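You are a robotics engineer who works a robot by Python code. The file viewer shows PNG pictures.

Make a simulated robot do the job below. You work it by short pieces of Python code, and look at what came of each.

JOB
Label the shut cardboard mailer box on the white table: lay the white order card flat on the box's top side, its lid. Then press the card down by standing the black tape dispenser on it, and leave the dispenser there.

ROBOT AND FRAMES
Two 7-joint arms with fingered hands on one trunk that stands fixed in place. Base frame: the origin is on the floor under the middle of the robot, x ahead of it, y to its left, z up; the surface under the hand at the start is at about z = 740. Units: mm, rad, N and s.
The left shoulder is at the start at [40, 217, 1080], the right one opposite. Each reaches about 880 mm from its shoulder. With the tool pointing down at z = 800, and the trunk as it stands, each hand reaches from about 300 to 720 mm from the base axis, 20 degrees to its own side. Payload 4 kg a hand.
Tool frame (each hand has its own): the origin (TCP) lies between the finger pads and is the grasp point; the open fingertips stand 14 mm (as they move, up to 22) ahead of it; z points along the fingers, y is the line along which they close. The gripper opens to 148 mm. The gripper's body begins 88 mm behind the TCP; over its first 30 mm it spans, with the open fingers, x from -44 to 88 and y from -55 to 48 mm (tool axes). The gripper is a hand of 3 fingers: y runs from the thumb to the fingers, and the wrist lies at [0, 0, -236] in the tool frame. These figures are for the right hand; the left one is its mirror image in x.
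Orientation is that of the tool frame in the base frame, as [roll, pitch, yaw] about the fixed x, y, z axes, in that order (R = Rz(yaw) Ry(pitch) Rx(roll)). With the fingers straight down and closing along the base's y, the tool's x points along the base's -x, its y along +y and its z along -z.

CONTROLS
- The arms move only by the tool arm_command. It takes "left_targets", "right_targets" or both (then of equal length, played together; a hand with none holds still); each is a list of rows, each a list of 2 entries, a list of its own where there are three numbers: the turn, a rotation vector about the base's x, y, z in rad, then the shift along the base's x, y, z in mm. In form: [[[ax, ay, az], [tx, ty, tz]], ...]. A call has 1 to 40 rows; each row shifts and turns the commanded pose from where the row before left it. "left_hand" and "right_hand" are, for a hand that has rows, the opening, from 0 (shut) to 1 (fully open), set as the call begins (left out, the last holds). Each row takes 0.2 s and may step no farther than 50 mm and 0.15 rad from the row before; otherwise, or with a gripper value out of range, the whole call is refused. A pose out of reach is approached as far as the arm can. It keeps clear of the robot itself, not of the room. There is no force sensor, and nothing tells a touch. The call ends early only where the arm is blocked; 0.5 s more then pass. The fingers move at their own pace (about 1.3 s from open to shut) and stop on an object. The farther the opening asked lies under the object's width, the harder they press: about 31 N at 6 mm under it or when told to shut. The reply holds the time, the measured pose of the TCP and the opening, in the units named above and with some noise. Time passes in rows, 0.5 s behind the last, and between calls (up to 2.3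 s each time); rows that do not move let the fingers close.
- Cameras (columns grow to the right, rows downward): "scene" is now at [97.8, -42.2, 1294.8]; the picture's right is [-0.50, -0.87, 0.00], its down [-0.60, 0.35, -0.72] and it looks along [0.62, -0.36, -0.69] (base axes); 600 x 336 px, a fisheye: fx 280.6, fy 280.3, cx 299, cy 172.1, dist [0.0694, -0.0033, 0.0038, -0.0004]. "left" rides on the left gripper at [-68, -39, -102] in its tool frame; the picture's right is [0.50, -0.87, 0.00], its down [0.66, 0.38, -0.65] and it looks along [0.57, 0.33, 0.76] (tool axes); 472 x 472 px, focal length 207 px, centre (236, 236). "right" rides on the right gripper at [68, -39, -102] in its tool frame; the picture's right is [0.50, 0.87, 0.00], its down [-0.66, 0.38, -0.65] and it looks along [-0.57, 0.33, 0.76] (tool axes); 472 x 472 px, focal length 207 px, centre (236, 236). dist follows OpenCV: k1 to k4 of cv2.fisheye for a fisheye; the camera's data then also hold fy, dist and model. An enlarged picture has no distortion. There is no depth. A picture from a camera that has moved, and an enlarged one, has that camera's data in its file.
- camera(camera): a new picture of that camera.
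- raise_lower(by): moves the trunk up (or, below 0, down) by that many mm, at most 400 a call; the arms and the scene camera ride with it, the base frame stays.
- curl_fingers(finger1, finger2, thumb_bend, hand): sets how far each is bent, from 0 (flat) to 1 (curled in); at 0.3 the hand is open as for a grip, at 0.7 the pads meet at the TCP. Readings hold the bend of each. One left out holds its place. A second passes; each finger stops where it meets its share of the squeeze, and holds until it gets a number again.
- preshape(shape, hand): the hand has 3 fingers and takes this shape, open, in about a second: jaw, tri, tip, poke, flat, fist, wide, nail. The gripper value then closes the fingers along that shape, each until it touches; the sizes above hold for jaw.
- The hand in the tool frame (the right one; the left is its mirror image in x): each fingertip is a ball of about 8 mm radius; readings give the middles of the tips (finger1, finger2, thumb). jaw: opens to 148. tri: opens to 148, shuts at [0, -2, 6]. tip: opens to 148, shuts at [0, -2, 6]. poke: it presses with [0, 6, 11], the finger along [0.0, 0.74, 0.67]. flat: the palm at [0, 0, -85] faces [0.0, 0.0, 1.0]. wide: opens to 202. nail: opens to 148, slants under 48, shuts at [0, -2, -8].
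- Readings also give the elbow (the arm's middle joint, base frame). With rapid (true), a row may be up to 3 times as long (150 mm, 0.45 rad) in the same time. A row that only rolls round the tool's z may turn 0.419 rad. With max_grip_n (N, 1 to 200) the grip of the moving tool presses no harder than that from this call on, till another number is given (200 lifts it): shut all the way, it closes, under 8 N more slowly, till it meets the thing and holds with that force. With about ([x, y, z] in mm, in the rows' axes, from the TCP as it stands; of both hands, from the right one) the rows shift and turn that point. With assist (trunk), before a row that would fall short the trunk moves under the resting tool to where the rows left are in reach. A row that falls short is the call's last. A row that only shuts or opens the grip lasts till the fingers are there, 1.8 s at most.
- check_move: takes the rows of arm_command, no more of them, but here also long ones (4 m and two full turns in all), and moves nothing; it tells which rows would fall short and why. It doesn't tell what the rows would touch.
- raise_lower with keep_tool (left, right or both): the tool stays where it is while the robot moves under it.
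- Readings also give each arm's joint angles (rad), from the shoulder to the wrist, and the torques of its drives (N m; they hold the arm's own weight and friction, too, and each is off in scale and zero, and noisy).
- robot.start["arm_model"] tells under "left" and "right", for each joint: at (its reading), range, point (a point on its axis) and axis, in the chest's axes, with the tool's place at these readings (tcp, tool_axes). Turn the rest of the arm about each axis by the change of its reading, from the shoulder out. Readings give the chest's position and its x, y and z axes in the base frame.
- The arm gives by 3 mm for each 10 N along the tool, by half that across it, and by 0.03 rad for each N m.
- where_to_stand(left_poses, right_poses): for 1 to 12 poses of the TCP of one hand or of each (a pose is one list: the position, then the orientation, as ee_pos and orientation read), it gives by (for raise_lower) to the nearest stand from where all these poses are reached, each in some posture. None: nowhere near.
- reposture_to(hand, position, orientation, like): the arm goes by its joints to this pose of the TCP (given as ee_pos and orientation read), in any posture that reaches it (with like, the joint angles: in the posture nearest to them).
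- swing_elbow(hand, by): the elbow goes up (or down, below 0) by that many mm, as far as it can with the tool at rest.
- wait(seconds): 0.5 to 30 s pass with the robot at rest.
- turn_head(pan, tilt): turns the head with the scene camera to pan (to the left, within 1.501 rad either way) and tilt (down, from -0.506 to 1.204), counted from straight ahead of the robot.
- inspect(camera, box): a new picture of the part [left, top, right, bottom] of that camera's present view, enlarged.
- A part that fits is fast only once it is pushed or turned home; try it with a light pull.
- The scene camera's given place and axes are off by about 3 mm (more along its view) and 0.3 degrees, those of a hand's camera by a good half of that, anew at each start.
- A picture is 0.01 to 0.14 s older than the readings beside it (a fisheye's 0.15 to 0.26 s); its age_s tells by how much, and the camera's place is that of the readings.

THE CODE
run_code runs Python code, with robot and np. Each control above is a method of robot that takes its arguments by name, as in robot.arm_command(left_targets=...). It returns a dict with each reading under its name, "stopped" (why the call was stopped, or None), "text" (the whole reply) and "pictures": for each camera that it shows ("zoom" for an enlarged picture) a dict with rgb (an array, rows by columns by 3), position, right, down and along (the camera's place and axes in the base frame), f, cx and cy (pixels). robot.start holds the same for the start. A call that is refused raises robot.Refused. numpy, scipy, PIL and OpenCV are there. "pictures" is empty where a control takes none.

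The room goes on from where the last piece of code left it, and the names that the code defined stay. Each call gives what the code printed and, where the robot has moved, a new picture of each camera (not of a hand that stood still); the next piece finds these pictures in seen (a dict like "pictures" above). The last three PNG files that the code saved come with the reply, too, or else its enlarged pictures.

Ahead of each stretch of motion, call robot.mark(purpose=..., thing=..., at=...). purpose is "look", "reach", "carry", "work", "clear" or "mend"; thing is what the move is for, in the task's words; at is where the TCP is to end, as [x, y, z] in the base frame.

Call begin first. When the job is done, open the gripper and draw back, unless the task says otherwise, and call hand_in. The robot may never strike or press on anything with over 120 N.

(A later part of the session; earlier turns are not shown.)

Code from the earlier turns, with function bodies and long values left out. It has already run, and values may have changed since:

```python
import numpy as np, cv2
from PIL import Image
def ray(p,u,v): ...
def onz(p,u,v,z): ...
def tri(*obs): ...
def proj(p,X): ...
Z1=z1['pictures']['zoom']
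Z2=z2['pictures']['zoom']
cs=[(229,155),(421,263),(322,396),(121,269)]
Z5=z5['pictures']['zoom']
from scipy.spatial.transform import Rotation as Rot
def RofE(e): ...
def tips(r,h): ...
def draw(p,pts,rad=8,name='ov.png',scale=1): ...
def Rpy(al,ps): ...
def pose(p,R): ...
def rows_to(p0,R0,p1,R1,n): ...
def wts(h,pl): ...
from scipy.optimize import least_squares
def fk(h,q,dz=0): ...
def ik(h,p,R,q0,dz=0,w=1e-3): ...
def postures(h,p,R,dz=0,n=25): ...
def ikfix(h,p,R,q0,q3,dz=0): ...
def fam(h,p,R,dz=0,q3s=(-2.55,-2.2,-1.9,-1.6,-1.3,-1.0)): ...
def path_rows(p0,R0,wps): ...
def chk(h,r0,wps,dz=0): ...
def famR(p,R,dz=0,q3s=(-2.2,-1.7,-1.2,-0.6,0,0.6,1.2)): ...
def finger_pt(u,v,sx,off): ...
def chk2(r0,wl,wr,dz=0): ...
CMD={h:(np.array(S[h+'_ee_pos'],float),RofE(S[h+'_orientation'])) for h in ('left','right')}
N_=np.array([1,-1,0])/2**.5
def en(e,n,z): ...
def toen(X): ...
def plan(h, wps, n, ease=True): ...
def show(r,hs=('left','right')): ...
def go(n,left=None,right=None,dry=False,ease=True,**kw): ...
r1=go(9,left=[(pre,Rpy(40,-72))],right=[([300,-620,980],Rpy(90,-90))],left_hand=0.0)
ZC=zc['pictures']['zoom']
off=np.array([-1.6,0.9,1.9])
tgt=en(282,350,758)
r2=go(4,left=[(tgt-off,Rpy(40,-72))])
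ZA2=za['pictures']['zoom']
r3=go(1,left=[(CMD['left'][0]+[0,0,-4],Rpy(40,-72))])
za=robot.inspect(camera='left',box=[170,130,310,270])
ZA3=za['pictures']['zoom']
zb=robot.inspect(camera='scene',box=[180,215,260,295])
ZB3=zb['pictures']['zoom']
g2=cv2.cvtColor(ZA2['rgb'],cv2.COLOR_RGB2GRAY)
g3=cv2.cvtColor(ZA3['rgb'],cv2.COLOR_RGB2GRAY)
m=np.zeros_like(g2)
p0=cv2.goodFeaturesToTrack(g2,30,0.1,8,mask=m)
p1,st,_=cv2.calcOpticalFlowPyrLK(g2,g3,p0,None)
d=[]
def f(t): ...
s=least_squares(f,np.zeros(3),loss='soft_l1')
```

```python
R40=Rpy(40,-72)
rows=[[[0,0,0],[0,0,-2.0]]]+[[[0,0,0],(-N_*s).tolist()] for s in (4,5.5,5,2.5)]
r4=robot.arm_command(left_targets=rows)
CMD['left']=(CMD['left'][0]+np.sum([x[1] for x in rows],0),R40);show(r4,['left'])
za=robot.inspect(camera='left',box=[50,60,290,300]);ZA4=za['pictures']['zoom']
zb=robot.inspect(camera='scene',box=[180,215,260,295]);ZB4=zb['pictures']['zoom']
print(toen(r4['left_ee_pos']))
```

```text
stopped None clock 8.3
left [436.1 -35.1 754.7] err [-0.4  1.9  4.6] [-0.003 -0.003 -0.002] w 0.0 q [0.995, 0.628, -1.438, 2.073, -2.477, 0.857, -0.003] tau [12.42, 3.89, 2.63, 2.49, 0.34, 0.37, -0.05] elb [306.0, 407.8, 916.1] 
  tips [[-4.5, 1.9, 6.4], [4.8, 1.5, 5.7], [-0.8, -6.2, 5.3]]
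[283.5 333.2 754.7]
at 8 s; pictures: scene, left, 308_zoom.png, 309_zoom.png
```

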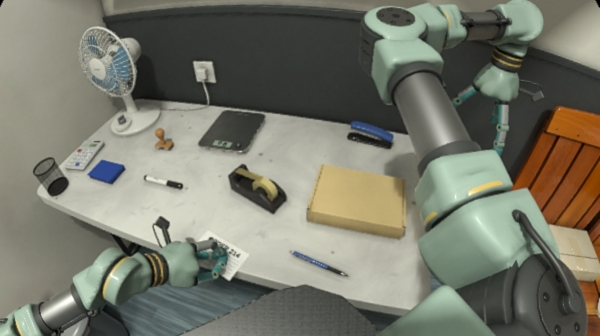

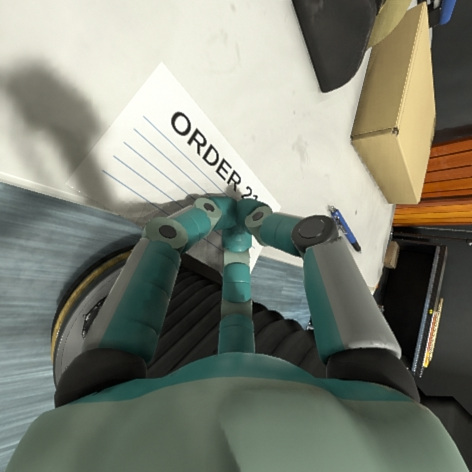

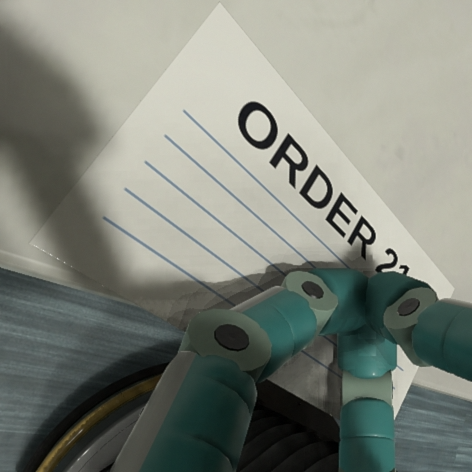

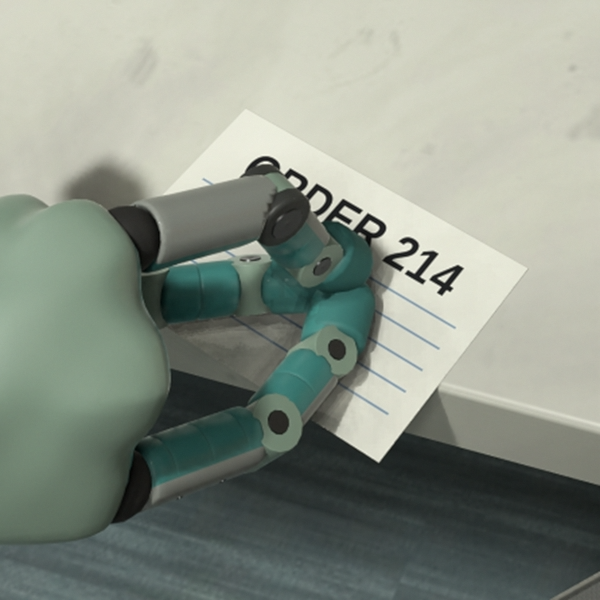

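```python
zc=745
for nm,a,b in [('A',(253,95),(246,109)),('B',(534,252),(528,269)),('C',(388,443),(380,463))]:
    print(nm,toen(onz(ZB3,*a,zc)),toen(onz(ZB4,*b,zc)),(toen(onz(ZB4,*b,zc))-toen(onz(ZB3,*a,zc))).round(1))
print('hand cam',toen(onz(ZA4,220,3,740.5)),toen(onz(ZA4,30,245,740.5)),toen(onz(ZA4,455,290,740.5)),'edge',toen(onz(ZA4,0,256,740.5)),toen(onz(ZA4,0,265,740.5)),toen(onz(ZA4,471,398,740.5)))
print(tips(r4,'left'),[toen(x) for x in tips(r4,'left')])
draw(ZB4,tips(r4,'left'),name='a.png');draw(ZA4,tips(r4,'left'),name='b.png',scale=2)
```

```text
A [344.4 407.6 745. ] [343.8 401.5 745. ] [-0.6 -6.1  0. ]
B [222.3 375.3 745. ] [221.7 368.9 745. ] [-0.6 -6.4  0. ]
C [241.1 302.4 745. ] [240.6 295.9 745. ] [-0.5 -6.5  0. ]
hand cam [342.9 398.3 740.5] [362.1 325.5 740.5] [221.  365.6 740.5] edge [365.8 321.5 740.5] [365.4 319.8 740.5] [186.8 321.5 740.5]
[[441.531 -37.236 749.154]
 [432.594 -39.829 749.891]
 [439.331 -42.505 756.076]] [array([285.9, 338.5, 749.2]), array([277.7, 334.1, 749.9]), array([280.6, 340.7, 756.1])]
at 8 s; pictures: a.png, b.png
```

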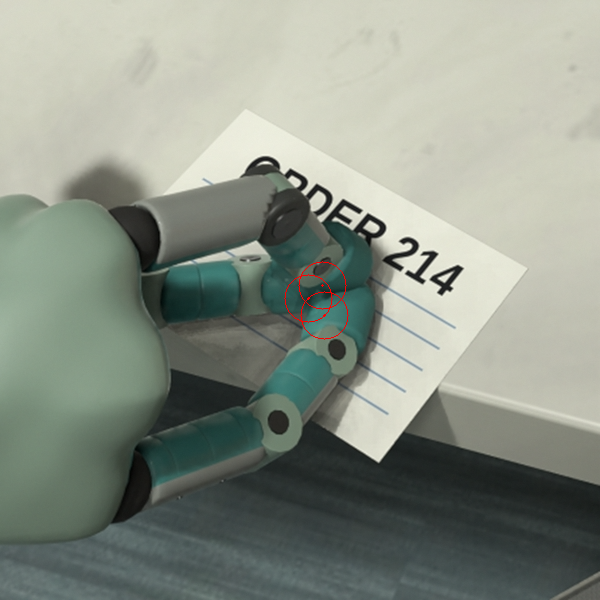

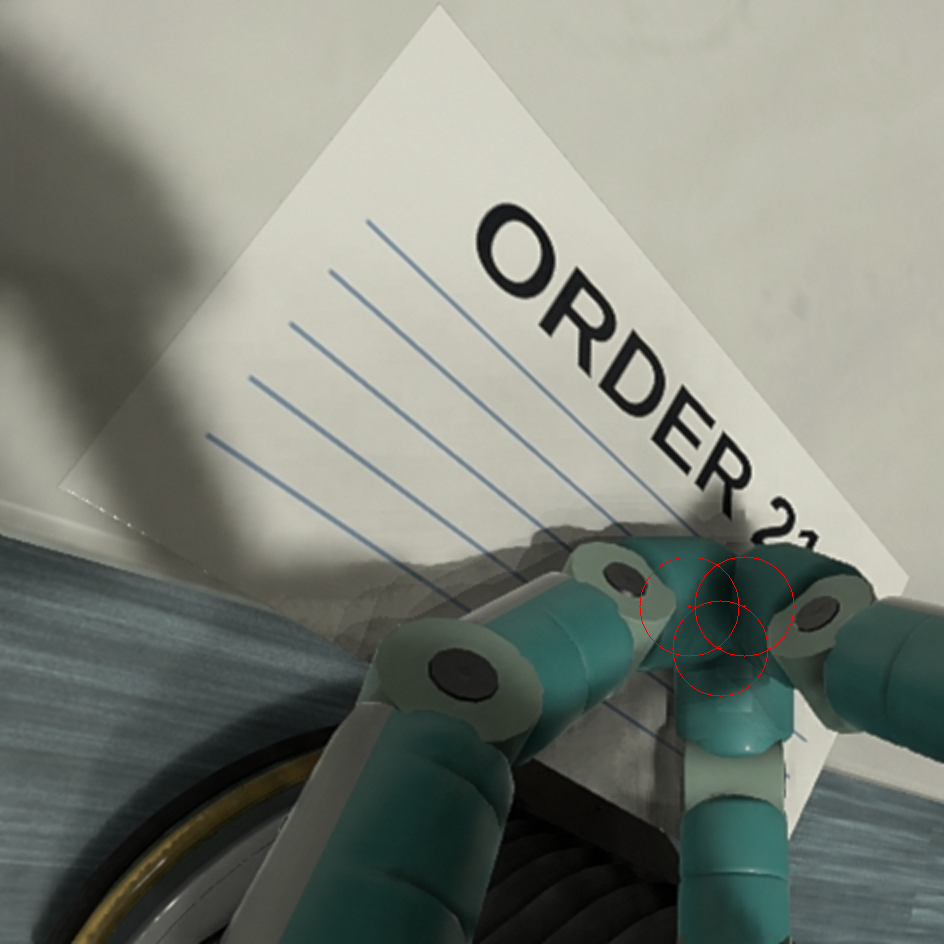

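```python
robot.mark(purpose='work',thing='order card',at=en(283,326,754).round().tolist())
rows=[[[0,0,0],(-N_*s).tolist()] for s in (3.5,3.5)]
r5=robot.arm_command(left_targets=rows)
CMD['left']=(CMD['left'][0]+np.sum([x[1] for x in rows],0),R40);show(r5,['left'])
za=robot.inspect(camera='left',box=[50,50,290,290]);ZA5=za['pictures']['zoom']
zb=robot.inspect(camera='scene',box=[180,215,260,295]);ZB5=zb['pictures']['zoom']
print(toen(r5['left_ee_pos']))
```

```text
stopped None clock 9.1
left [430.8 -30.6 755.2] err [-0.7  1.4  5.1] [-0.004 -0.001 -0.002] w 0.0 q [0.988, 0.646, -1.438, 2.093, -2.482, 0.857, -0.002] tau [12.37, 3.15, 2.8, 2.69, 0.24, 0.32, -0.02] elb [301.8, 412.0, 911.1] 
  tips [[-4.5, 1.9, 6.4], [4.8, 1.5, 5.7], [-0.8, -6.2, 5.3]]
[283.  326.3 755.2]
at 9 s; pictures: scene, left, 312_zoom.png, 313_zoom.png
```

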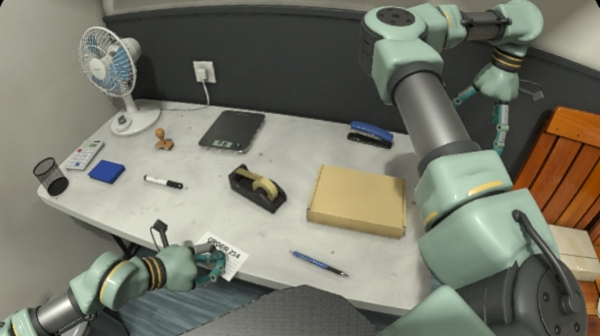

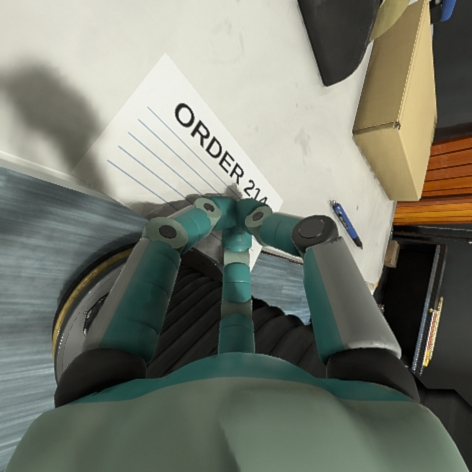

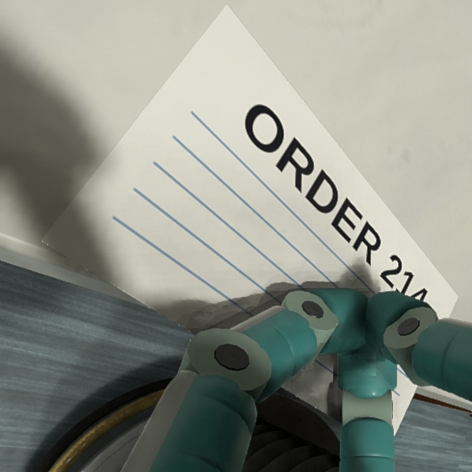

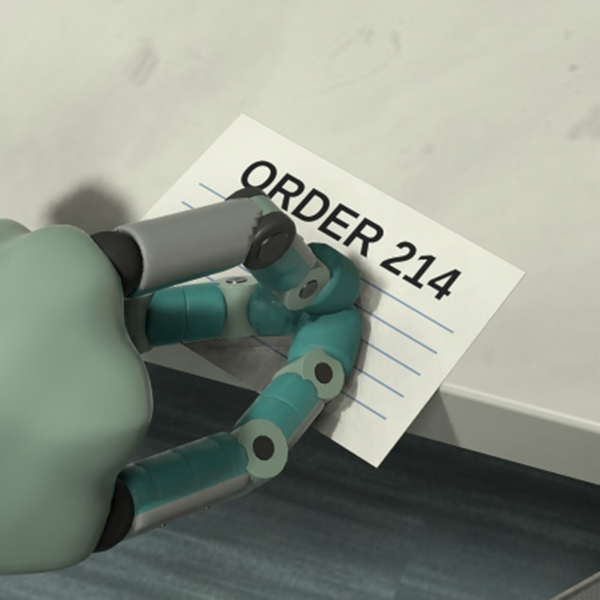

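```python
print('card',toen(onz(ZA5,227,4,740.5)),toen(onz(ZA5,45,241,740.5)),toen(onz(ZA5,458,297,740.5)),[ (toen(onz(ZB5,*b,745))-toen(onz(ZB3,*a,745))).round(1) for a,b in [((253,95),(242,113)),((388,443),(377,468))]])
off=np.array([-1.3,1.3,1.3]);Rp=Rpy(20,-68)
pin=en(258,300,740);hd=np.array([np.cos(np.radians(-68)),np.sin(np.radians(-68)),0])
prep=pin-hd*27
robot.mark(purpose='reach',thing='order card',at=pin.round().tolist())
r6=go(4,left=[(en(282,325,765)-off,R40),(en(274,285,772)-off,Rpy(32,-70))])
r7=go(4,left=[(prep+[0,0,18]-hd*3-off,Rpy(24,-69)),(prep-off,Rp)],left_hand=0.19)
print(toen(r7['left_ee_pos']),[toen(x) for x in tips(r7,'left')])
za=robot.inspect(camera='left',box=[130,70,330,270]);ZA7=za['pictures']['zoom']
zb=robot.inspect(camera='scene',box=[180,225,260,305]);ZB7=zb['pictures']['zoom']
```

```text
card [344.  395.8 740.5] [362.3 323.8 740.5] [223.1 363.8 740.5] [array([-0.1, -8. ,  0. ]), array([-0.3, -8.2,  0. ])]
stopped None clock 11.1
left [394.8  -6.9 773.7] err [-1.8  2.2  3. ] [ 0.001 -0.001  0.002] w 0.0 q [0.836, 0.775, -1.363, 2.262, -2.639, 0.757, 0.119] tau [12.92, 4.43, 3.85, 3.54, 0.07, -0.64, -0.03] elb [253.9, 449.9, 897.2] 
  tips [[-5.3, 2.7, 6.2], [4.8, 3.2, 6.4], [-0.8, -6.2, 5.3]]
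stopped None clock 12.3
left [384.8  -6.1 740.8] err [-1.  -0.1  2.1] [ 0.001 -0.001 -0.   ] w 28.6 q [0.543, 0.796, -1.246, 2.159, -2.66, 0.394, 0.08] tau [9.69, 5.3, 3.71, 4.57, -0.02, -0.73, -0.02] elb [190.5, 459.1, 846.2] 
  tips [[-18.9, 10.9, 4.6], [18.5, 10.7, 5.9], [-0.1, -22.7, 6.3]]
[267.8 276.4 740.8] [array([285. , 284.3, 729. ]), array([250. , 270.9, 728.7]), array([262.5, 289. , 760. ])]
at 12 s; pictures: scene, left, 319_zoom.png, 320_zoom.png
```

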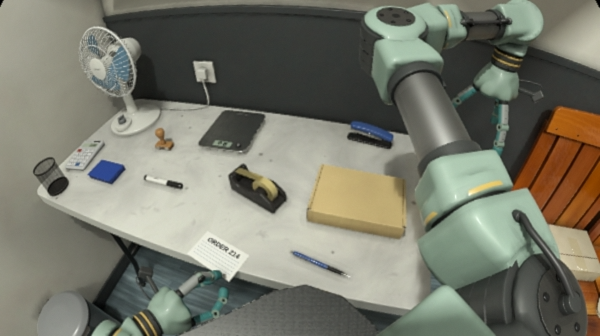

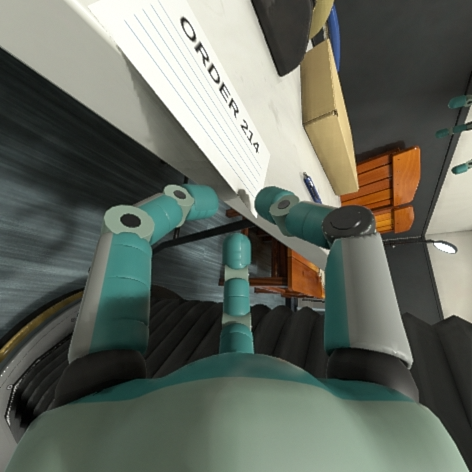

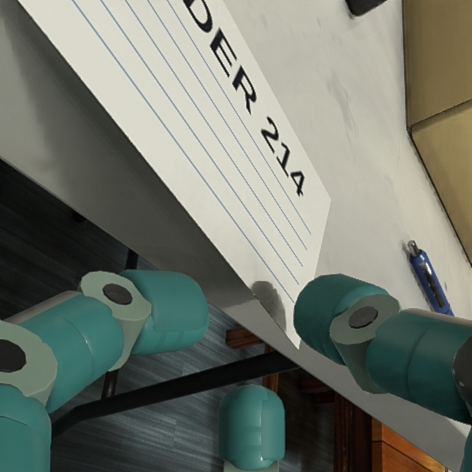

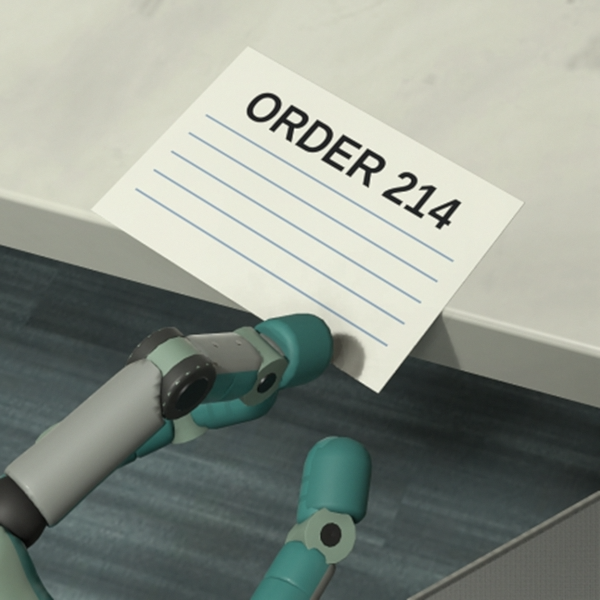

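```python
def onn(p,u,v,n):
    o,d=ray(p,u,v);return o+d*(n-o@N_)/(d@N_)
print('C',toen(onn(ZA7,298,349,292.2)),toen(onz(ZA7,298,349,740.5)),'B',toen(onn(ZA7,331,200,364)),tri((ZA7,331,200),(ZA5,458,297)))
print('C tri',toen(tri((ZA7,298,349),(ZB7,378,393))[0]),tri((ZA7,298,349),(ZB7,378,393))[1])
print('long edge',toen(onz(ZA7,20,0,740.5)),toen(onz(ZA7,150,163,740.5)))
print('side bottom',toen(onn(ZA7,0,160,320)),toen(onn(ZA7,190,305,320)),toen(onn(ZA7,440,460,320)))
draw(ZA7,tips(r7,'left'),name='a.png',scale=2)
```

```text
C [237.5 292.2 738.2] [241.3 290.2 740.5] B [220.3 364.  739.7] (array([ 413.6, -102. ,  739.1]), [0.6, 0.6])
C tri [241.7 292.3 741.4] [2.3, 2.3]
long edge [341.7 316.9 740.5] [308.4 308.1 740.5]
side bottom [322.2 320.  696. ] [240.3 320.  689.1] [-61.4 320.  701.4]
at 12 s; pictures: a.png
```

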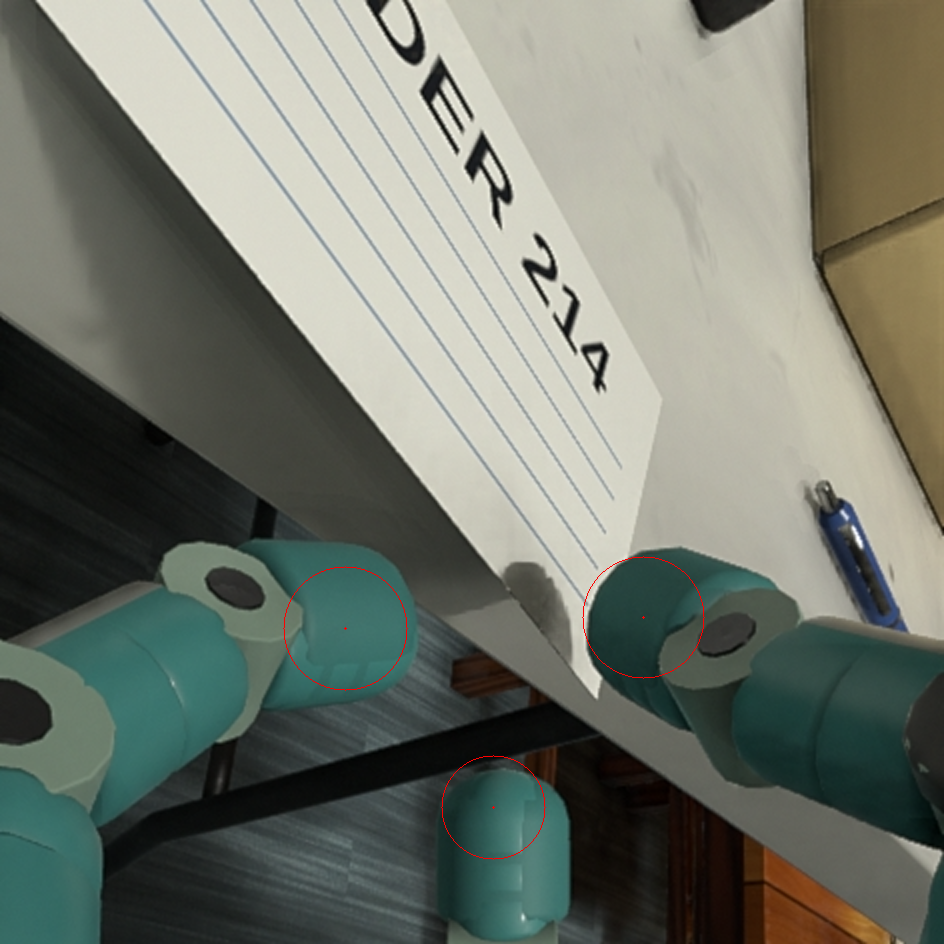

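```python
d=en(257.5,301,739.5)-np.array(r7['left_ee_pos'])
robot.mark(purpose='reach',thing='order card',at=en(257.5,301,739.5).round().tolist())
r8=go(4,left=[(CMD['left'][0]+d,Rp)])
print(toen(r8['left_ee_pos']),[toen(x) for x in tips(r8,'left')])
za=robot.inspect(camera='left',box=[160,130,320,290]);ZA8=za['pictures']['zoom']
zb=robot.inspect(camera='scene',box=[180,225,260,305]);ZB8=zb['pictures']['zoom']
```

```text
stopped None clock 13.4
left [394.6 -28.9 738.2] err [-1.3  1.7  0.8] [ 0.002 -0.    -0.   ] w 28.6 q [0.485, 0.696, -1.147, 2.117, -2.585, 0.489, -0.086] tau [9.88, 3.86, 3.32, 4.62, 0.02, -0.59, -0.04] elb [190.3, 431.6, 823.2] 
  tips [[-18.9, 10.9, 4.6], [18.5, 10.7, 5.9], [-0.1, -22.7, 6.3]]
[258.6 299.5 738.2] [array([275.8, 307.4, 726.4]), array([240.8, 293.9, 726.1]), array([253.3, 312.1, 757.3])]
at 13 s; pictures: scene, left, 324_zoom.png, 325_zoom.png
```

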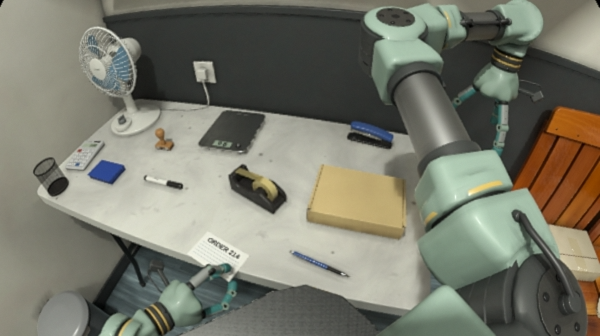

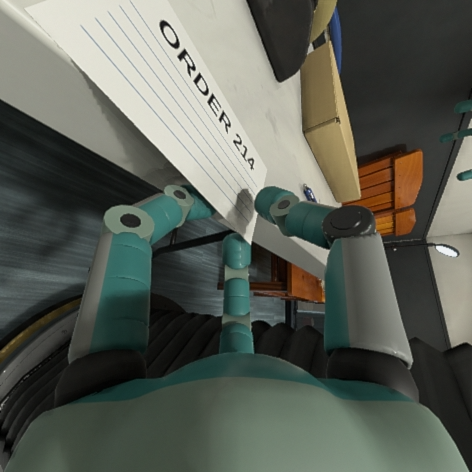

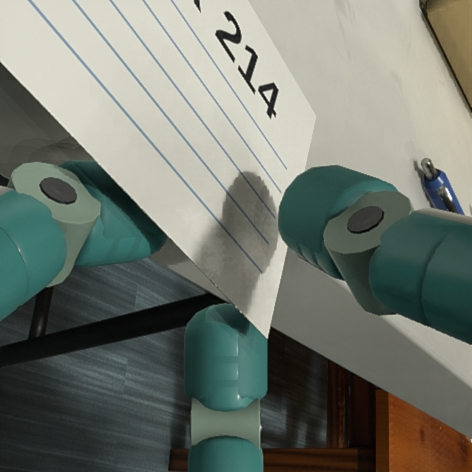

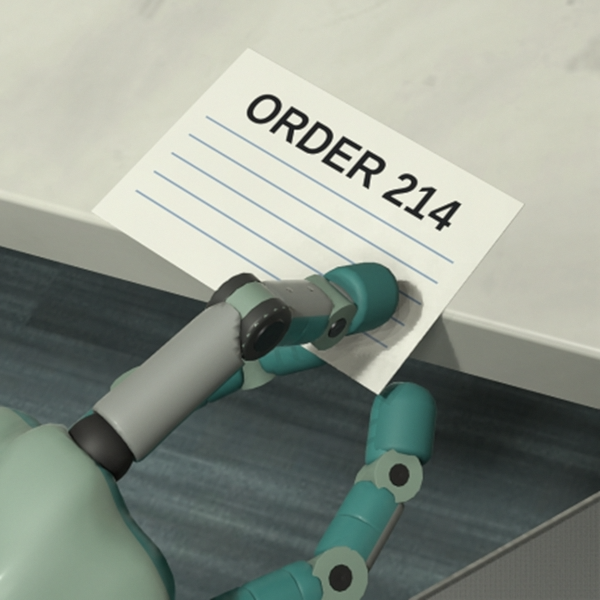

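```python
d=N_*1.5+np.array([0,0,1.5])
r9=robot.arm_command(left_targets=[[[0,0,0],d.tolist()],[[0,0,0],[0,0,0]],[[0,0,0],[0,0,0]]],left_hand=0.0,max_grip_n=8)
CMD['left']=(CMD['left'][0]+d,Rp);show(r9,['left'])
print(toen(r9['left_ee_pos']),[toen(x) for x in tips(r9,'left')])
za=robot.inspect(camera='left',box=[160,130,320,290]);ZA9=za['pictures']['zoom']
zb=robot.inspect(camera='scene',box=[180,225,260,305]);ZB9=zb['pictures']['zoom']
```

```text
stopped None clock 14.6
left [395.8 -30.1 740.2] err [-1.1  1.6  1.3] [ 0.001 -0.001 -0.   ] w 0.0 q [0.489, 0.695, -1.145, 2.119, -2.587, 0.496, -0.086] tau [10.29, 4.82, 3.22, 4.61, 0.12, -0.7, -0.03] elb [191.3, 429.7, 822.9] 
  tips [[-8.2, 5.2, 7.7], [6.5, 5.6, 7.1], [-0.3, -9.2, 6.6]]
[258.6 301.2 740.2] [array([264. , 309.4, 732.7]), array([250.8, 303. , 732.5]), array([255.2, 309.9, 746.6])]
at 15 s; pictures: scene, left, 328_zoom.png, 329_zoom.png
```

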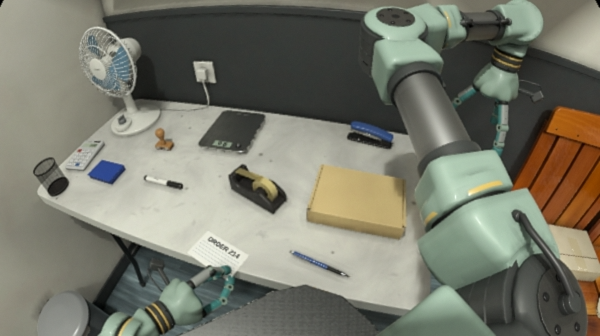

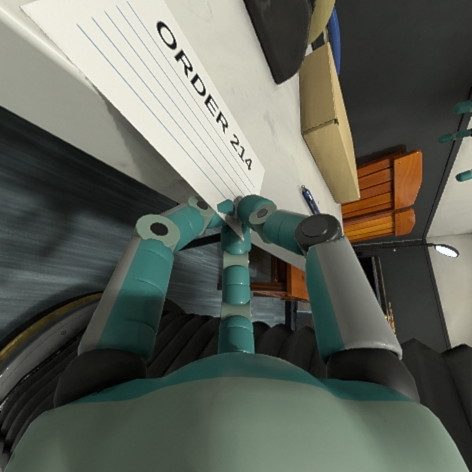

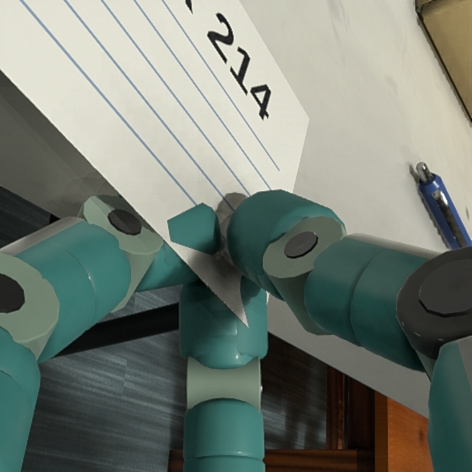

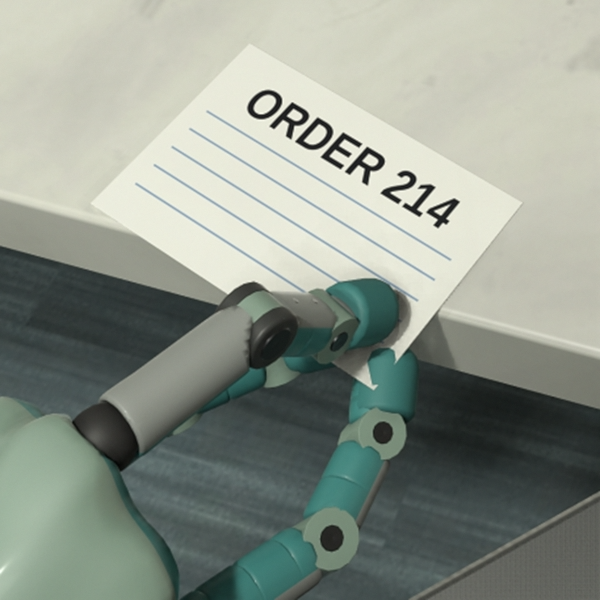

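```python
robot.mark(purpose='carry',thing='order card',at=[385,-392,830])
rows=[[[0,0,0],[0,0,s]] for s in (5,8,12,16,14)]
r10=robot.arm_command(left_targets=rows)
CMD['left']=(CMD['left'][0]+np.sum([x[1] for x in rows],0),Rp);show(r10,['left'])
za=robot.inspect(camera='left',box=[0,0,300,300]);ZA10=za['pictures']['zoom']
zb=robot.inspect(camera='scene',box=[165,215,265,315]);ZB10=zb['pictures']['zoom']
```

```text
stopped None clock 16.1
left [396.  -29.8 796.7] err [-0.9  1.9  2.8] [ 0.003 -0.002 -0.   ] w 0.3 q [0.541, 0.7, -1.072, 2.257, -2.625, 0.682, -0.04] tau [11.25, 3.64, 3.52, 4.49, 0.02, -0.64, -0.02] elb [203.5, 432.7, 833.6] 
  tips [[-5.8, 4.1, 6.1], [5.7, 4.7, 6.1], [0.1, -7.4, 5.7]]
at 16 s; pictures: scene, left, 332_zoom.png, 333_zoom.png
```

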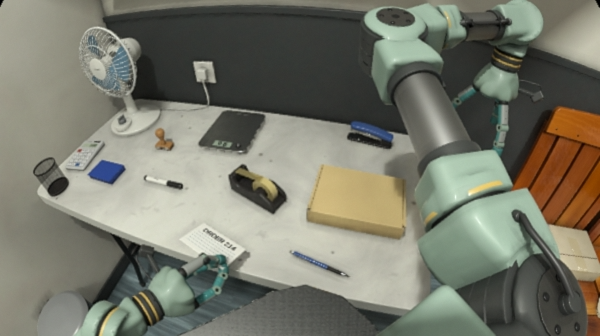

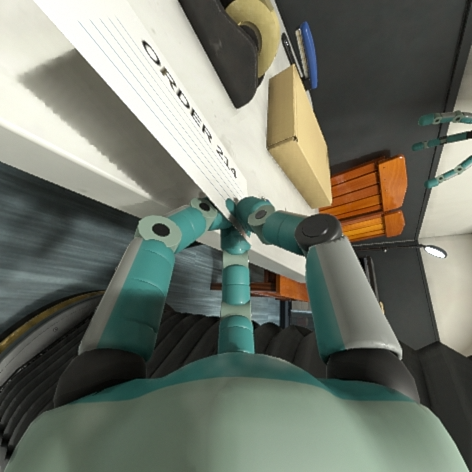

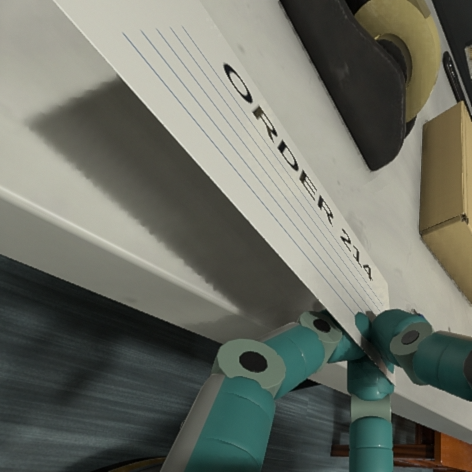

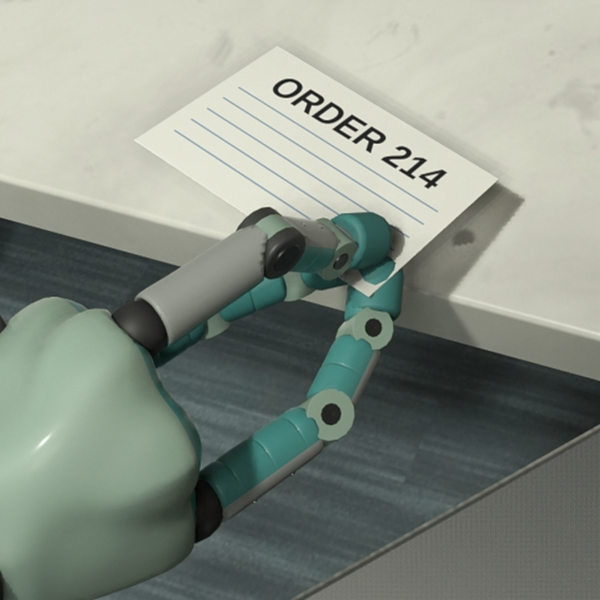

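```python
truth=[en(344.6,404.4,740.3),en(223.3,372.5,740.3),en(242.4,300.4,740.3),en(363.5,332.5,740.3)]
def f(t):
    c=dict(Z1);c['position']=Z1['position']+t
    return np.r_[np.concatenate([proj(c,X)-uv for X,uv in zip(truth,cs)]),t*0.3]
SB=least_squares(f,np.zeros(3)).x;print('scene bias',SB,f(SB).round(1))
def fix(p): c=dict(p);c['position']=p['position']+SB;return c
CARD={'A':[62.5,37.5,0],'B':[-62.5,37.5,0],'C':[-62.5,-37.5,0],'D':[62.5,-37.5,0]}
def fitcard(obs,x0,edges=()):
    def f(x):
        R=Rot.from_rotvec(x[:3]).as_matrix();W=lambda k:R@np.array(CARD[k])+x[3:]
        r=[proj(p,W(k))-uv for p,k,uv in obs]
        for p,k1,k2,uv in edges:
            o,d=ray(p,*uv);nn=np.cross(W(k1)-o,W(k2)-o);r.append([p['f']*(nn@d)/np.linalg.norm(nn)])
        return np.concatenate(r)
    s=least_squares(f,x0);R=Rot.from_rotvec(s.x[:3]).as_matrix()
    return s.x,{k:R@np.array(v)+s.x[3:] for k,v in CARD.items()},s.fun.round(1)
zs=fix(ZB10)
x,cw,res=fitcard([(zs,'A',(277,46)),(zs,'B',(498,179)),(zs,'C',(368,297)),(zs,'D',(135,140)),(ZA10,'B',(387,282)),(ZA10,'C',(394,384))],np.r_[-.3,-.2,.5,450,-35,785],[(ZA10,'C','D',(52,0)),(ZA10,'A','B',(200,0))])
print(res)
Rm=RofE(r10['left_orientation']);pm=np.array(r10['left_ee_pos'])
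CT={k:Rm.T@(v-pm) for k,v in cw.items()}
for k in cw: print(k,toen(cw[k]),CT[k].round(1))
print('normal',Rot.from_rotvec(x[:3]).as_matrix()[:,2],np.degrees(np.arccos(Rot.from_rotvec(x[:3]).as_matrix()[2,2])))
zc_=fix(ZC)
for z in (788,790): print([toen(onz(zc_,u,v,z)) for u,v in [(60,330),(122,122),(537,196),(541,428)]])
print([toen(onz(zc_,u,v,740)) for u,v in [(58,390),(513,489)]])
print('box corner top/bottom by hand cam',toen(onn(ZA7,409,130,493)),toen(onn(ZA7,471,104,493)),toen(tri((ZA10,422,235),(zc_,58,390))[0]),toen(tri((ZA10,466,219),(zc_,66,331))[0]))
```

```text
scene bias [-0.373  2.465 -6.914] [-0.3  1.6  0.9  1.2 -0.8 -1.7  0.1 -0.5 -0.1  0.7 -2.1]
[-0.1 -3.7  1.5 -3.2  1.8 -3.2 -1.5 -3.5 -2.   4.7 -0.1  6.2  2.6 -3. ]
A [343.2 393.7 779.7] [-113.7   -1.7   55. ]
B [223.  359.3 776.4] [10.3 -4.3 70.4]
C [242.2 290.3 798.7] [19.6 -0.7 -3.9]
D [362.3 324.6 801.9] [-104.4    1.9  -19.3]
normal [-0.122  0.271 -0.955] 162.69917554659503
[array([123.3, 488.6, 788. ]), array([124.7, 644.2, 788. ]), array([-103.,  644.,  788.]), array([-101.9,  490.2,  788. ])]
[array([122.9, 487. , 790. ]), array([124.3, 642. , 790. ]), array([-102.4,  641.8,  790. ]), array([-101.4,  488.6,  790. ])]
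[array([123., 488., 740.]), array([-101.8,  488.2,  740. ])]
box corner top/bottom by hand cam [120.2 493.  741.2] [119.4 493.  778. ] [123.2 486.6 744.5] [120.3 488.8 788.3]
at 16 s; pictures: none, as the robot has not moved
```

```python
ut=(CT['A']+CT['D']-CT['B']-CT['C']);ut/=np.linalg.norm(ut)
vt=(CT['A']+CT['B']-CT['C']-CT['D']);vt-=ut*(vt@ut);vt/=np.linalg.norm(vt)
Mt=np.column_stack([ut,vt,np.cross(ut,vt)]);fm=(CT['A']+CT['B'])/2
ZL=789.
def place(ce,cn,phi,th):
    p,t=np.radians(phi),np.radians(th)
    u=np.array([np.cos(p),np.sin(p),0]);vh=np.array([np.sin(p),-np.cos(p),0]);v=vh*np.cos(t)-np.array([0,0,np.sin(t)])
    R=np.column_stack([u,v,np.cross(u,v)])@Mt.T
    return en(ce,cn,ZL)+37.5*vh-R@fm,R
def cw_(p,R): return {k:p+R@v for k,v in CT.items()}
for th in (35,42):
  for phi in (25,32,38,45):
    for ce in (12,25):
        p,R=place(ce,568,phi,th)
        Rmid=place(ce,568,min(phi,22),th-8)[1]
        t=robot.check_move(left_targets=plan('left',[([392,-130,850],Rmid),(p+[0,50,32],place(ce,568,(phi+22)/2,th)[1]),(p+[0,0,15],R)],14)[0]+[[[0,0,0],[0,0,-17]]])['text']
        print(th,phi,ce,p.round(),np.degrees(np.arctan2(R[1,2],R[0,2])).round(),t.split('\n')[0][:150])
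```

```text
35 25 12 [ 363. -394.  828.] -74.0 every row is in reach
35 25 25 [ 372. -385.  828.] -74.0 every row is in reach
35 32 12 [ 363. -400.  828.] -67.0 every row is in reach
35 32 25 [ 372. -391.  828.] -67.0 every row is in reach
35 38 12 [ 364. -405.  828.] -61.0 left hand would fall short: row 9 (row 9: joint 5 at its end (1 is at the shoulder); short by 23.0 mm and 0.017 rad; no clear posture reaches the last
35 38 25 [ 373. -396.  828.] -61.0 left hand would fall short: row 14 (row 14: joint 2, 5 at its end (1 is at the shoulder); short by 6.0 mm and 0.017 rad; no clear posture reaches the 
35 45 12 [ 366. -410.  828.] -54.0 left hand would fall short: row 7, 8, 9, 10, 11, 12, 13, 14, 15 (row 7: joint 5 at its end (1 is at the shoulder); short by 13.0 mm and 0.017 rad; no 
35 45 25 [ 375. -401.  828.] -54.0 left hand would fall short: row 8, 9, 10, 12, 13, 14, 15 (row 8: joint 5 at its end (1 is at the shoulder); short by 35.0 mm and 0.035 rad; no clear p
42 25 12 [ 365. -399.  835.] -75.0 every row is in reach
42 25 25 [ 374. -390.  835.] -75.0 every row is in reach
42 32 12 [ 366. -404.  835.] -68.0 left hand would fall short: row 14 (row 14: joint 2 at its end (1 is at the shoulder); short by 13.0 mm and 0.017 rad; no clear posture reaches the la
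42 32 25 [ 375. -395.  835.] -68.0 left hand would fall short: row 14 (row 14: joint 2 at its end (1 is at the shoulder); short by 5.0 mm and 0.0 rad; no clear posture reaches the last 
42 38 12 [ 367. -409.  835.] -62.0 left hand would fall short: row 13, 14 (row 13: joint 2 at its end (1 is at the shoulder); short by 13.0 mm and 0.035 rad; no clear posture reaches th
42 38 25 [ 376. -400.  835.] -62.0 left hand would fall short: row 13, 14 (row 13: joint 2 at its end (1 is at the shoulder); short by 5.0 mm and 0.017 rad; no clear posture reaches the
42 45 12 [ 369. -414.  835.] -55.0 left hand would fall short: row 12, 13, 14 (row 12: joint 2 at its end (1 is at the shoulder); short by 6.0 mm and 0.017 rad; no clear posture reaches
42 45 25 [ 379. -405.  835.] -55.0 left hand would fall short: row 13, 14 (row 13: joint 2 at its end (1 is at the shoulder); short by 19.0 mm and 0.07 rad; no clear posture reaches the
at 16 s; pictures: scene
```

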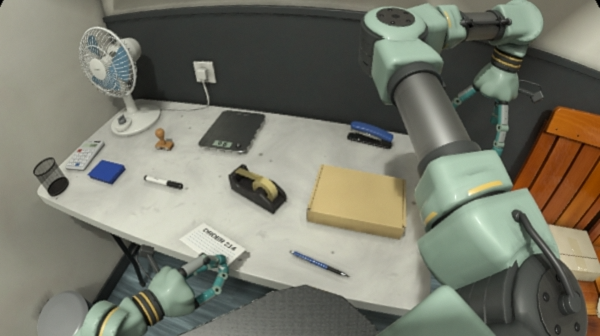

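```python
pP,RP=place(18,570,30,38);off=np.array([-1.,1.6,2.0])
wps=[(np.array([385,-110,858]),place(18,570,24,28)[1]),(np.array([372,-240,874]),place(18,570,22,33)[1]),(pP+[0,45,28],place(18,570,26,37)[1]),(pP+[0,0,12]-off,RP)]
rows,_=plan('left',wps,14)
p,R=CMD['left']
for rv,t in rows:
    p=p+t;R=Rot.from_rotvec(rv).as_matrix()@R;c=cw_(p,R);print(p.round(),'A',c['A'].round(),'B',c['B'].round())
print(robot.check_move(left_targets=rows+[[[0,0,0],[0,0,-14]]])['text'])
robot.mark(purpose='carry',thing='order card',at=pP.round().tolist())
r11=go(14,left=wps)
if r11:
    za=robot.inspect(camera='left',box=[0,0,300,300]);ZA11=za['pictures']['zoom']
    zb=robot.inspect(camera='scene',box=[295,140,415,260]);ZB11=zb['pictures']['zoom']
    zr=robot.inspect(camera='right',box=[235,165,375,305]);ZR11=zr['pictures']['zoom']
```

```text
[395. -43. 808.] A [519. -51. 789.] B [ 409. -110.  786.]
[391. -66. 832.] A [515. -76. 808.] B [ 403. -132.  806.]
[387. -91. 850.] A [ 510. -102.  822.] B [ 397. -155.  821.]
[ 384. -118.  860.] A [ 506. -130.  828.] B [ 391. -181.  828.]
[ 380. -147.  866.] A [ 502. -160.  832.] B [ 387. -209.  832.]
[ 377. -178.  870.] A [ 497. -191.  836.] B [ 382. -240.  836.]
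[ 374. -210.  873.] A [ 494. -224.  837.] B [ 379. -272.  837.]
[ 372. -241.  874.] A [ 492. -255.  837.] B [ 376. -302.  837.]
[ 371. -272.  872.] A [ 491. -283.  834.] B [ 376. -333.  834.]
[ 370. -304.  868.] A [ 490. -312.  829.] B [ 376. -363.  829.]
[ 370. -334.  863.] A [ 489. -339.  822.] B [ 376. -393.  822.]
[ 370. -364.  856.] A [ 489. -365.  814.] B [ 378. -422.  814.]
[ 370. -387.  846.] A [ 489. -384.  805.] B [ 380. -445.  805.]
[ 371. -399.  841.] A [ 490. -393.  799.] B [ 381. -456.  799.]
every row is in reach
left fingertips at the last pose, as now bent (base frame): [[376.0, -397.0, 821.0], [365.0, -402.0, 822.0], [374.0, -406.0, 830.0]]
stopped None clock 19.4
left [ 370.4 -398.   841.9] err [-0.2  0.9  1.1] [-0.002  0.001  0.002] w 0.3 q [1.269, -0.398, -1.581, 1.457, -2.754, 1.14, 0.578] tau [15.5, -6.93, 4.93, 2.41, -0.21, -0.4, -0.05] elb [350.8, 47.0, 984.6] 
  tips [[-5.8, 4.1, 6.1], [5.8, 4.6, 4.3], [0.1, -7.4, 5.7]]
at 19 s; pictures: scene, left, 355_zoom.png, 356_zoom.png, 357_zoom.png
```

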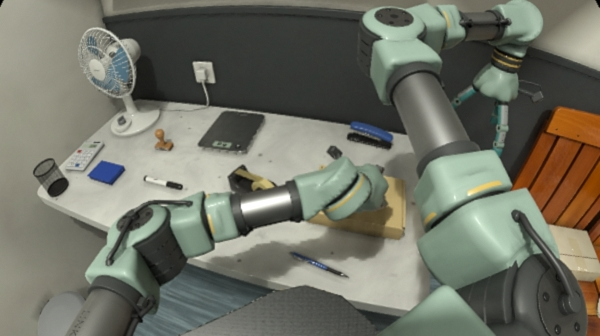

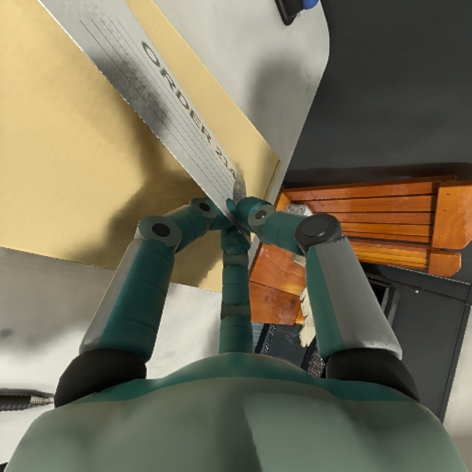

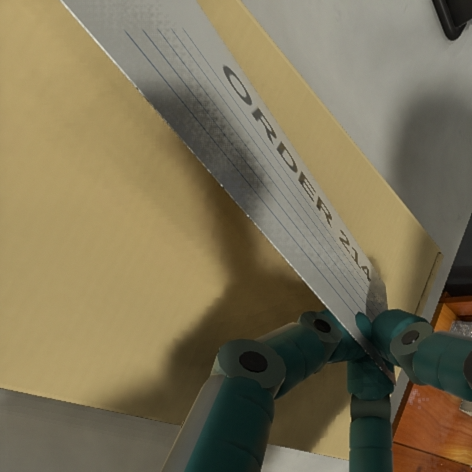

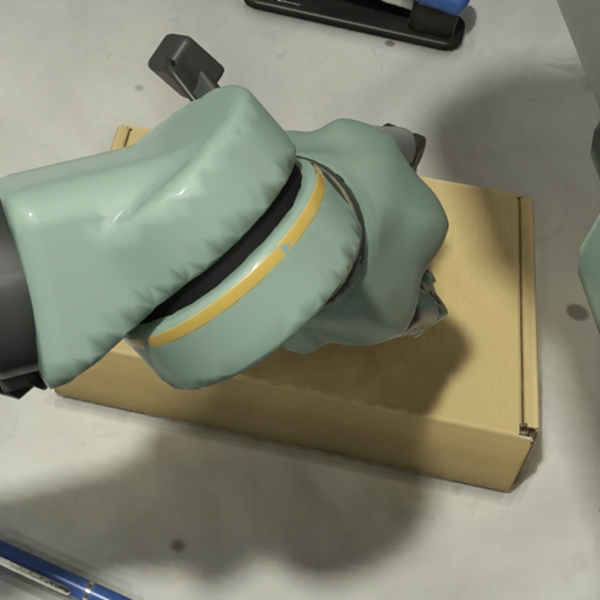

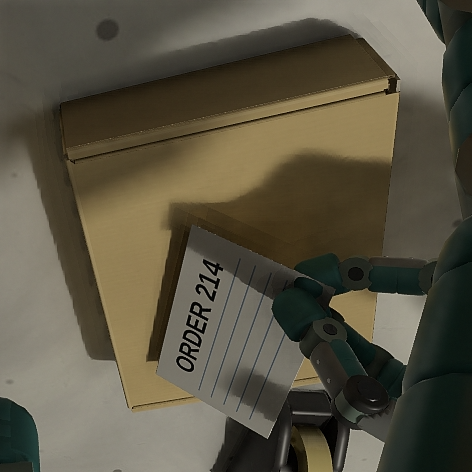

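```python
c=cw_(np.array(r11['left_ee_pos']),RofE(r11['left_orientation']))
for k,uv in (('A',(157,373)),('B',(192,225)),('D',(269,438))): print(k,toen(c[k]),proj(ZR11,c[k]).round(),uv)
for nm,a,b in [('FR',(64,152),(537,196)),('NR',(399,82),(541,428)),('FL',(131,412),(122,122))]:
    X,e=tri((ZR11,*a),(zc_,*b));print(nm,toen(X),e)
print('lid far edge by left cam',toen(onz(ZA11,240,0,789)),toen(onz(ZA11,441,253,789)),'near',toen(onz(ZA11,0,387,789)),toen(onz(ZA11,340,452,789)))
print(toen(tri((ZA11,441,253),(ZR11,64,152))[0]))
```

```text
A [ 68.8 623.3 799.9] [158. 367.] (157, 373)
B [-52.  591.2 800.2] [192. 217.] (192, 225)
D [ 84.1 566.1 846. ] [270. 428.] (269, 438)
FR [-102.5  647.9  786.3] [1.9, 1.9]
NR [-101.1  488.5  790.4] [0.2, 0.2]
FL [125.8 646.5 788.5] [2.2, 2.2]
lid far edge by left cam [ 58.9 645.9 789. ] [-98.7 645.  789. ] near [ 66.6 488.8 789. ] [-77.4 493.  789. ]
[-101.5  648.2  786.6]
at 19 s; pictures: none, as the robot has not moved
```

```python
Z3_=[0,0,0]
dn=[[Z3_,[0,0,-s]] for s in (5,5,2.5)]
b=np.array([-0.30,0.90,0.30])
bk=[[Z3_,Z3_],[Z3_,Z3_]]+[[Z3_,(b*s).tolist()] for s in (30,30,15)]
t=robot.check_move(left_targets=dn+bk)['text'];print(t)
if 'fall short' not in t:
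    robot.mark(purpose='carry',thing='order card',at=[370,-398,829])
    r12=robot.arm_command(left_targets=dn);CMD['left']=(CMD['left'][0]+np.sum([x[1] for x in dn],0),RP);show(r12,['left'])
    zr=robot.inspect(camera='right',box=[235,165,375,305])
    robot.mark(purpose='clear',thing='order card',at=(CMD['left'][0]+b*75).round().tolist())
    r13=robot.arm_command(left_targets=bk,left_hand=0.11);CMD['left']=(CMD['left'][0]+np.sum([x[1] for x in bk],0),RP);show(r13,['left'])
    zr=robot.inspect(camera='right',box=[235,165,375,305]);ZR13=zr['pictures']['zoom']
```

```text
every row is in reach
left fingertips at the last pose, as now bent (base frame): [[353.0, -330.0, 845.0], [342.0, -334.0, 846.0], [351.0, -339.0, 854.0]]
stopped None clock 20.5
left [ 371.1 -397.8  830.3] err [0.5 1.1 2. ] [0.    0.002 0.001] w 0.3 q [1.243, -0.394, -1.595, 1.45, -2.772, 1.126, 0.581] tau [14.48, -6.0, 4.72, 2.65, -0.32, -0.39, -0.01] elb [348.7, 46.7, 976.6] 
  tips [[-5.8, 4.1, 6.1], [5.8, 4.6, 4.3], [0.1, -7.4, 5.7]]
stopped None clock 22.8
left [ 347.9 -329.9  852.1] err [-0.2  1.5  1.3] [-0.003  0.001  0.004] w 14.7 q [1.299, -0.234, -1.595, 1.799, -2.859, 1.293, 0.677] tau [15.68, -4.02, 5.37, 2.44, -0.28, -0.35, -0.08] elb [375.0, 102.8, 989.2] 
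  tips [[-12.7, 8.2, 6.1], [12.3, 7.7, 6.0], [-0.2, -15.9, 5.7]]
at 23 s; pictures: scene, left, 361_zoom.png, 363_zoom.png
```

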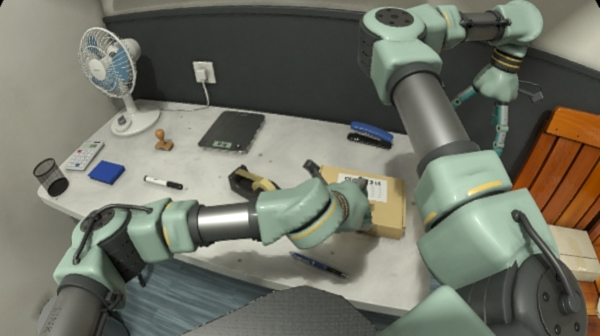

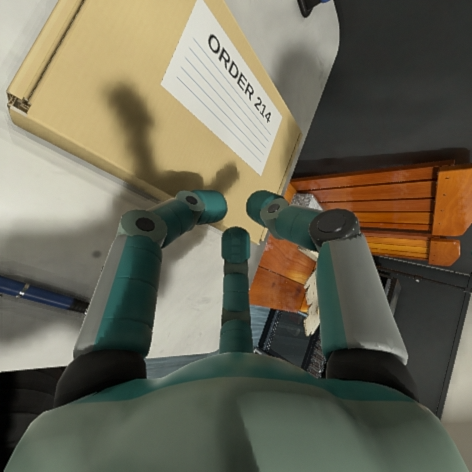

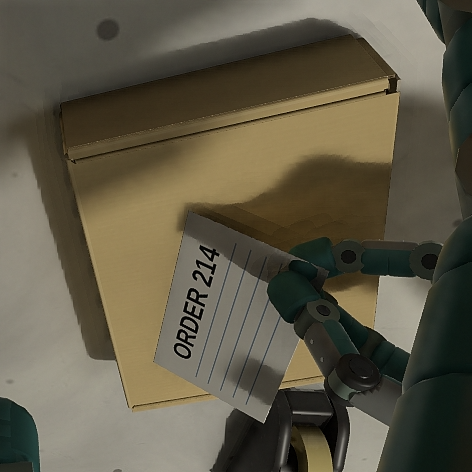

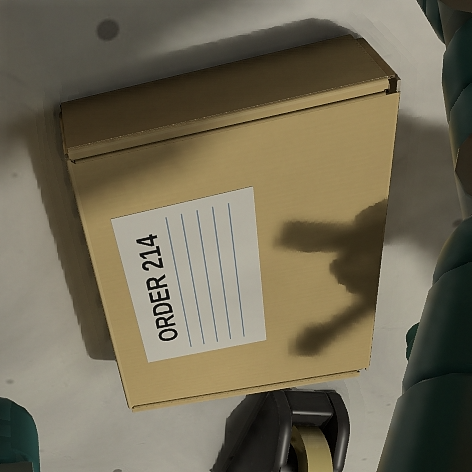

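```python
cc=[onz(ZR13,u,v,789) for u,v in [(148,362),(111,218),(252,186),(266,340)]]
print([toen(x) for x in cc],np.mean(cc,0),toen(np.mean(cc,0)))
Lc=robot.camera(camera='left')['pictures']['left']
cl2=[onz(Lc,u,v,789) for u,v in [(283,117),(261,177),(160,84)]];print([toen(x) for x in cl2])
z2f=fix(Z2)
print('disp base',[onz(z2f,u,v,740).round(1) for u,v in [(116,318),(328,440),(389,378)]],[onz(Z5,u,v,740).round(1) for u,v in [(111,337),(197,92)]])
print('hand cam base',onz(ZA10,374,170,740).round(1),onz(ZA10,281,0,740).round(1),onz(ZA10,403,152,740).round(1))
print('cutter',tri((z2f,135,232),(Z5,218,418)),tri((z2f,160,214),(Z5,177,415)))
# side profile in the plane of the near wall
a,b_=onz(z2f,116,318,740),onz(z2f,328,440,740);ud=(a-b_)/np.linalg.norm(a-b_);nd=np.array([-ud[1],ud[0],0]);print(np.degrees(np.arctan2(ud[1],ud[0])),np.linalg.norm(a-b_))
def wall(p,u,v,o_=0):
    o,d=ray(p,u,v);X=o+d*((b_+nd*o_-o)@nd)/(d@nd);return round(float((X-b_)@ud)),round(float(X[2]-740))
print([wall(z2f,*q) for q in [(102,255),(125,270),(150,300),(175,318),(215,328),(250,338),(280,355),(310,385),(330,420)]])
print('roll',[wall(z2f,*q,-15) for q in [(223,300),(235,280),(260,282),(290,305),(312,340)]])
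print('roll (hand cam)',[wall(ZA10,*q,-15) for q in [(355,20),(400,10),(425,50),(428,90),(410,115)]])
Image.fromarray(cv2.resize(Z2['rgb'][180:460,80:420],None,fx=3,fy=3,interpolation=cv2.INTER_CUBIC)).point(lambda v:int(255*(v/255)**0.55)).save('a.png')
```

```text
[array([ 73. , 629.8, 789. ]), array([-55.3, 633.7, 789. ]), array([-57.4, 558.3, 789. ]), array([ 70.9, 553.7, 789. ])] [ 425.452 -414.442  789.   ] [  7.8 593.9 789. ]
[array([-57.8, 632.9, 789. ]), array([-59.8, 556. , 789. ]), array([ 67. , 552.4, 789. ])]
disp base [array([ 624. , -135.9,  740. ]), array([ 491.4, -199.3,  740. ]), array([ 511.9, -245. ,  740. ])] [array([ 655.5, -178.6,  740. ]), array([ 520. , -244.6,  740. ])]
hand cam base [ 493.3 -210.6  740. ] [ 589.9 -159.4  740. ] [ 512.  -287.9  740. ]
cutter (array([ 624.1, -155.6,  798. ]), [1.9, 1.9]) (array([ 632.1, -172.4,  797.1]), [2.3, 2.3])
25.55243808004133 146.94724982886316
[(146, 49), (130, 47), (115, 34), (98, 30), (69, 41), (45, 48), (26, 48), (8, 37), (-3, 18)]
roll [(76, 44), (65, 65), (48, 73), (30, 68), (18, 50)]
roll (hand cam) [(75, 33), (64, 60), (41, 66), (22, 59), (15, 42)]
at 23 s; pictures: a.png
```

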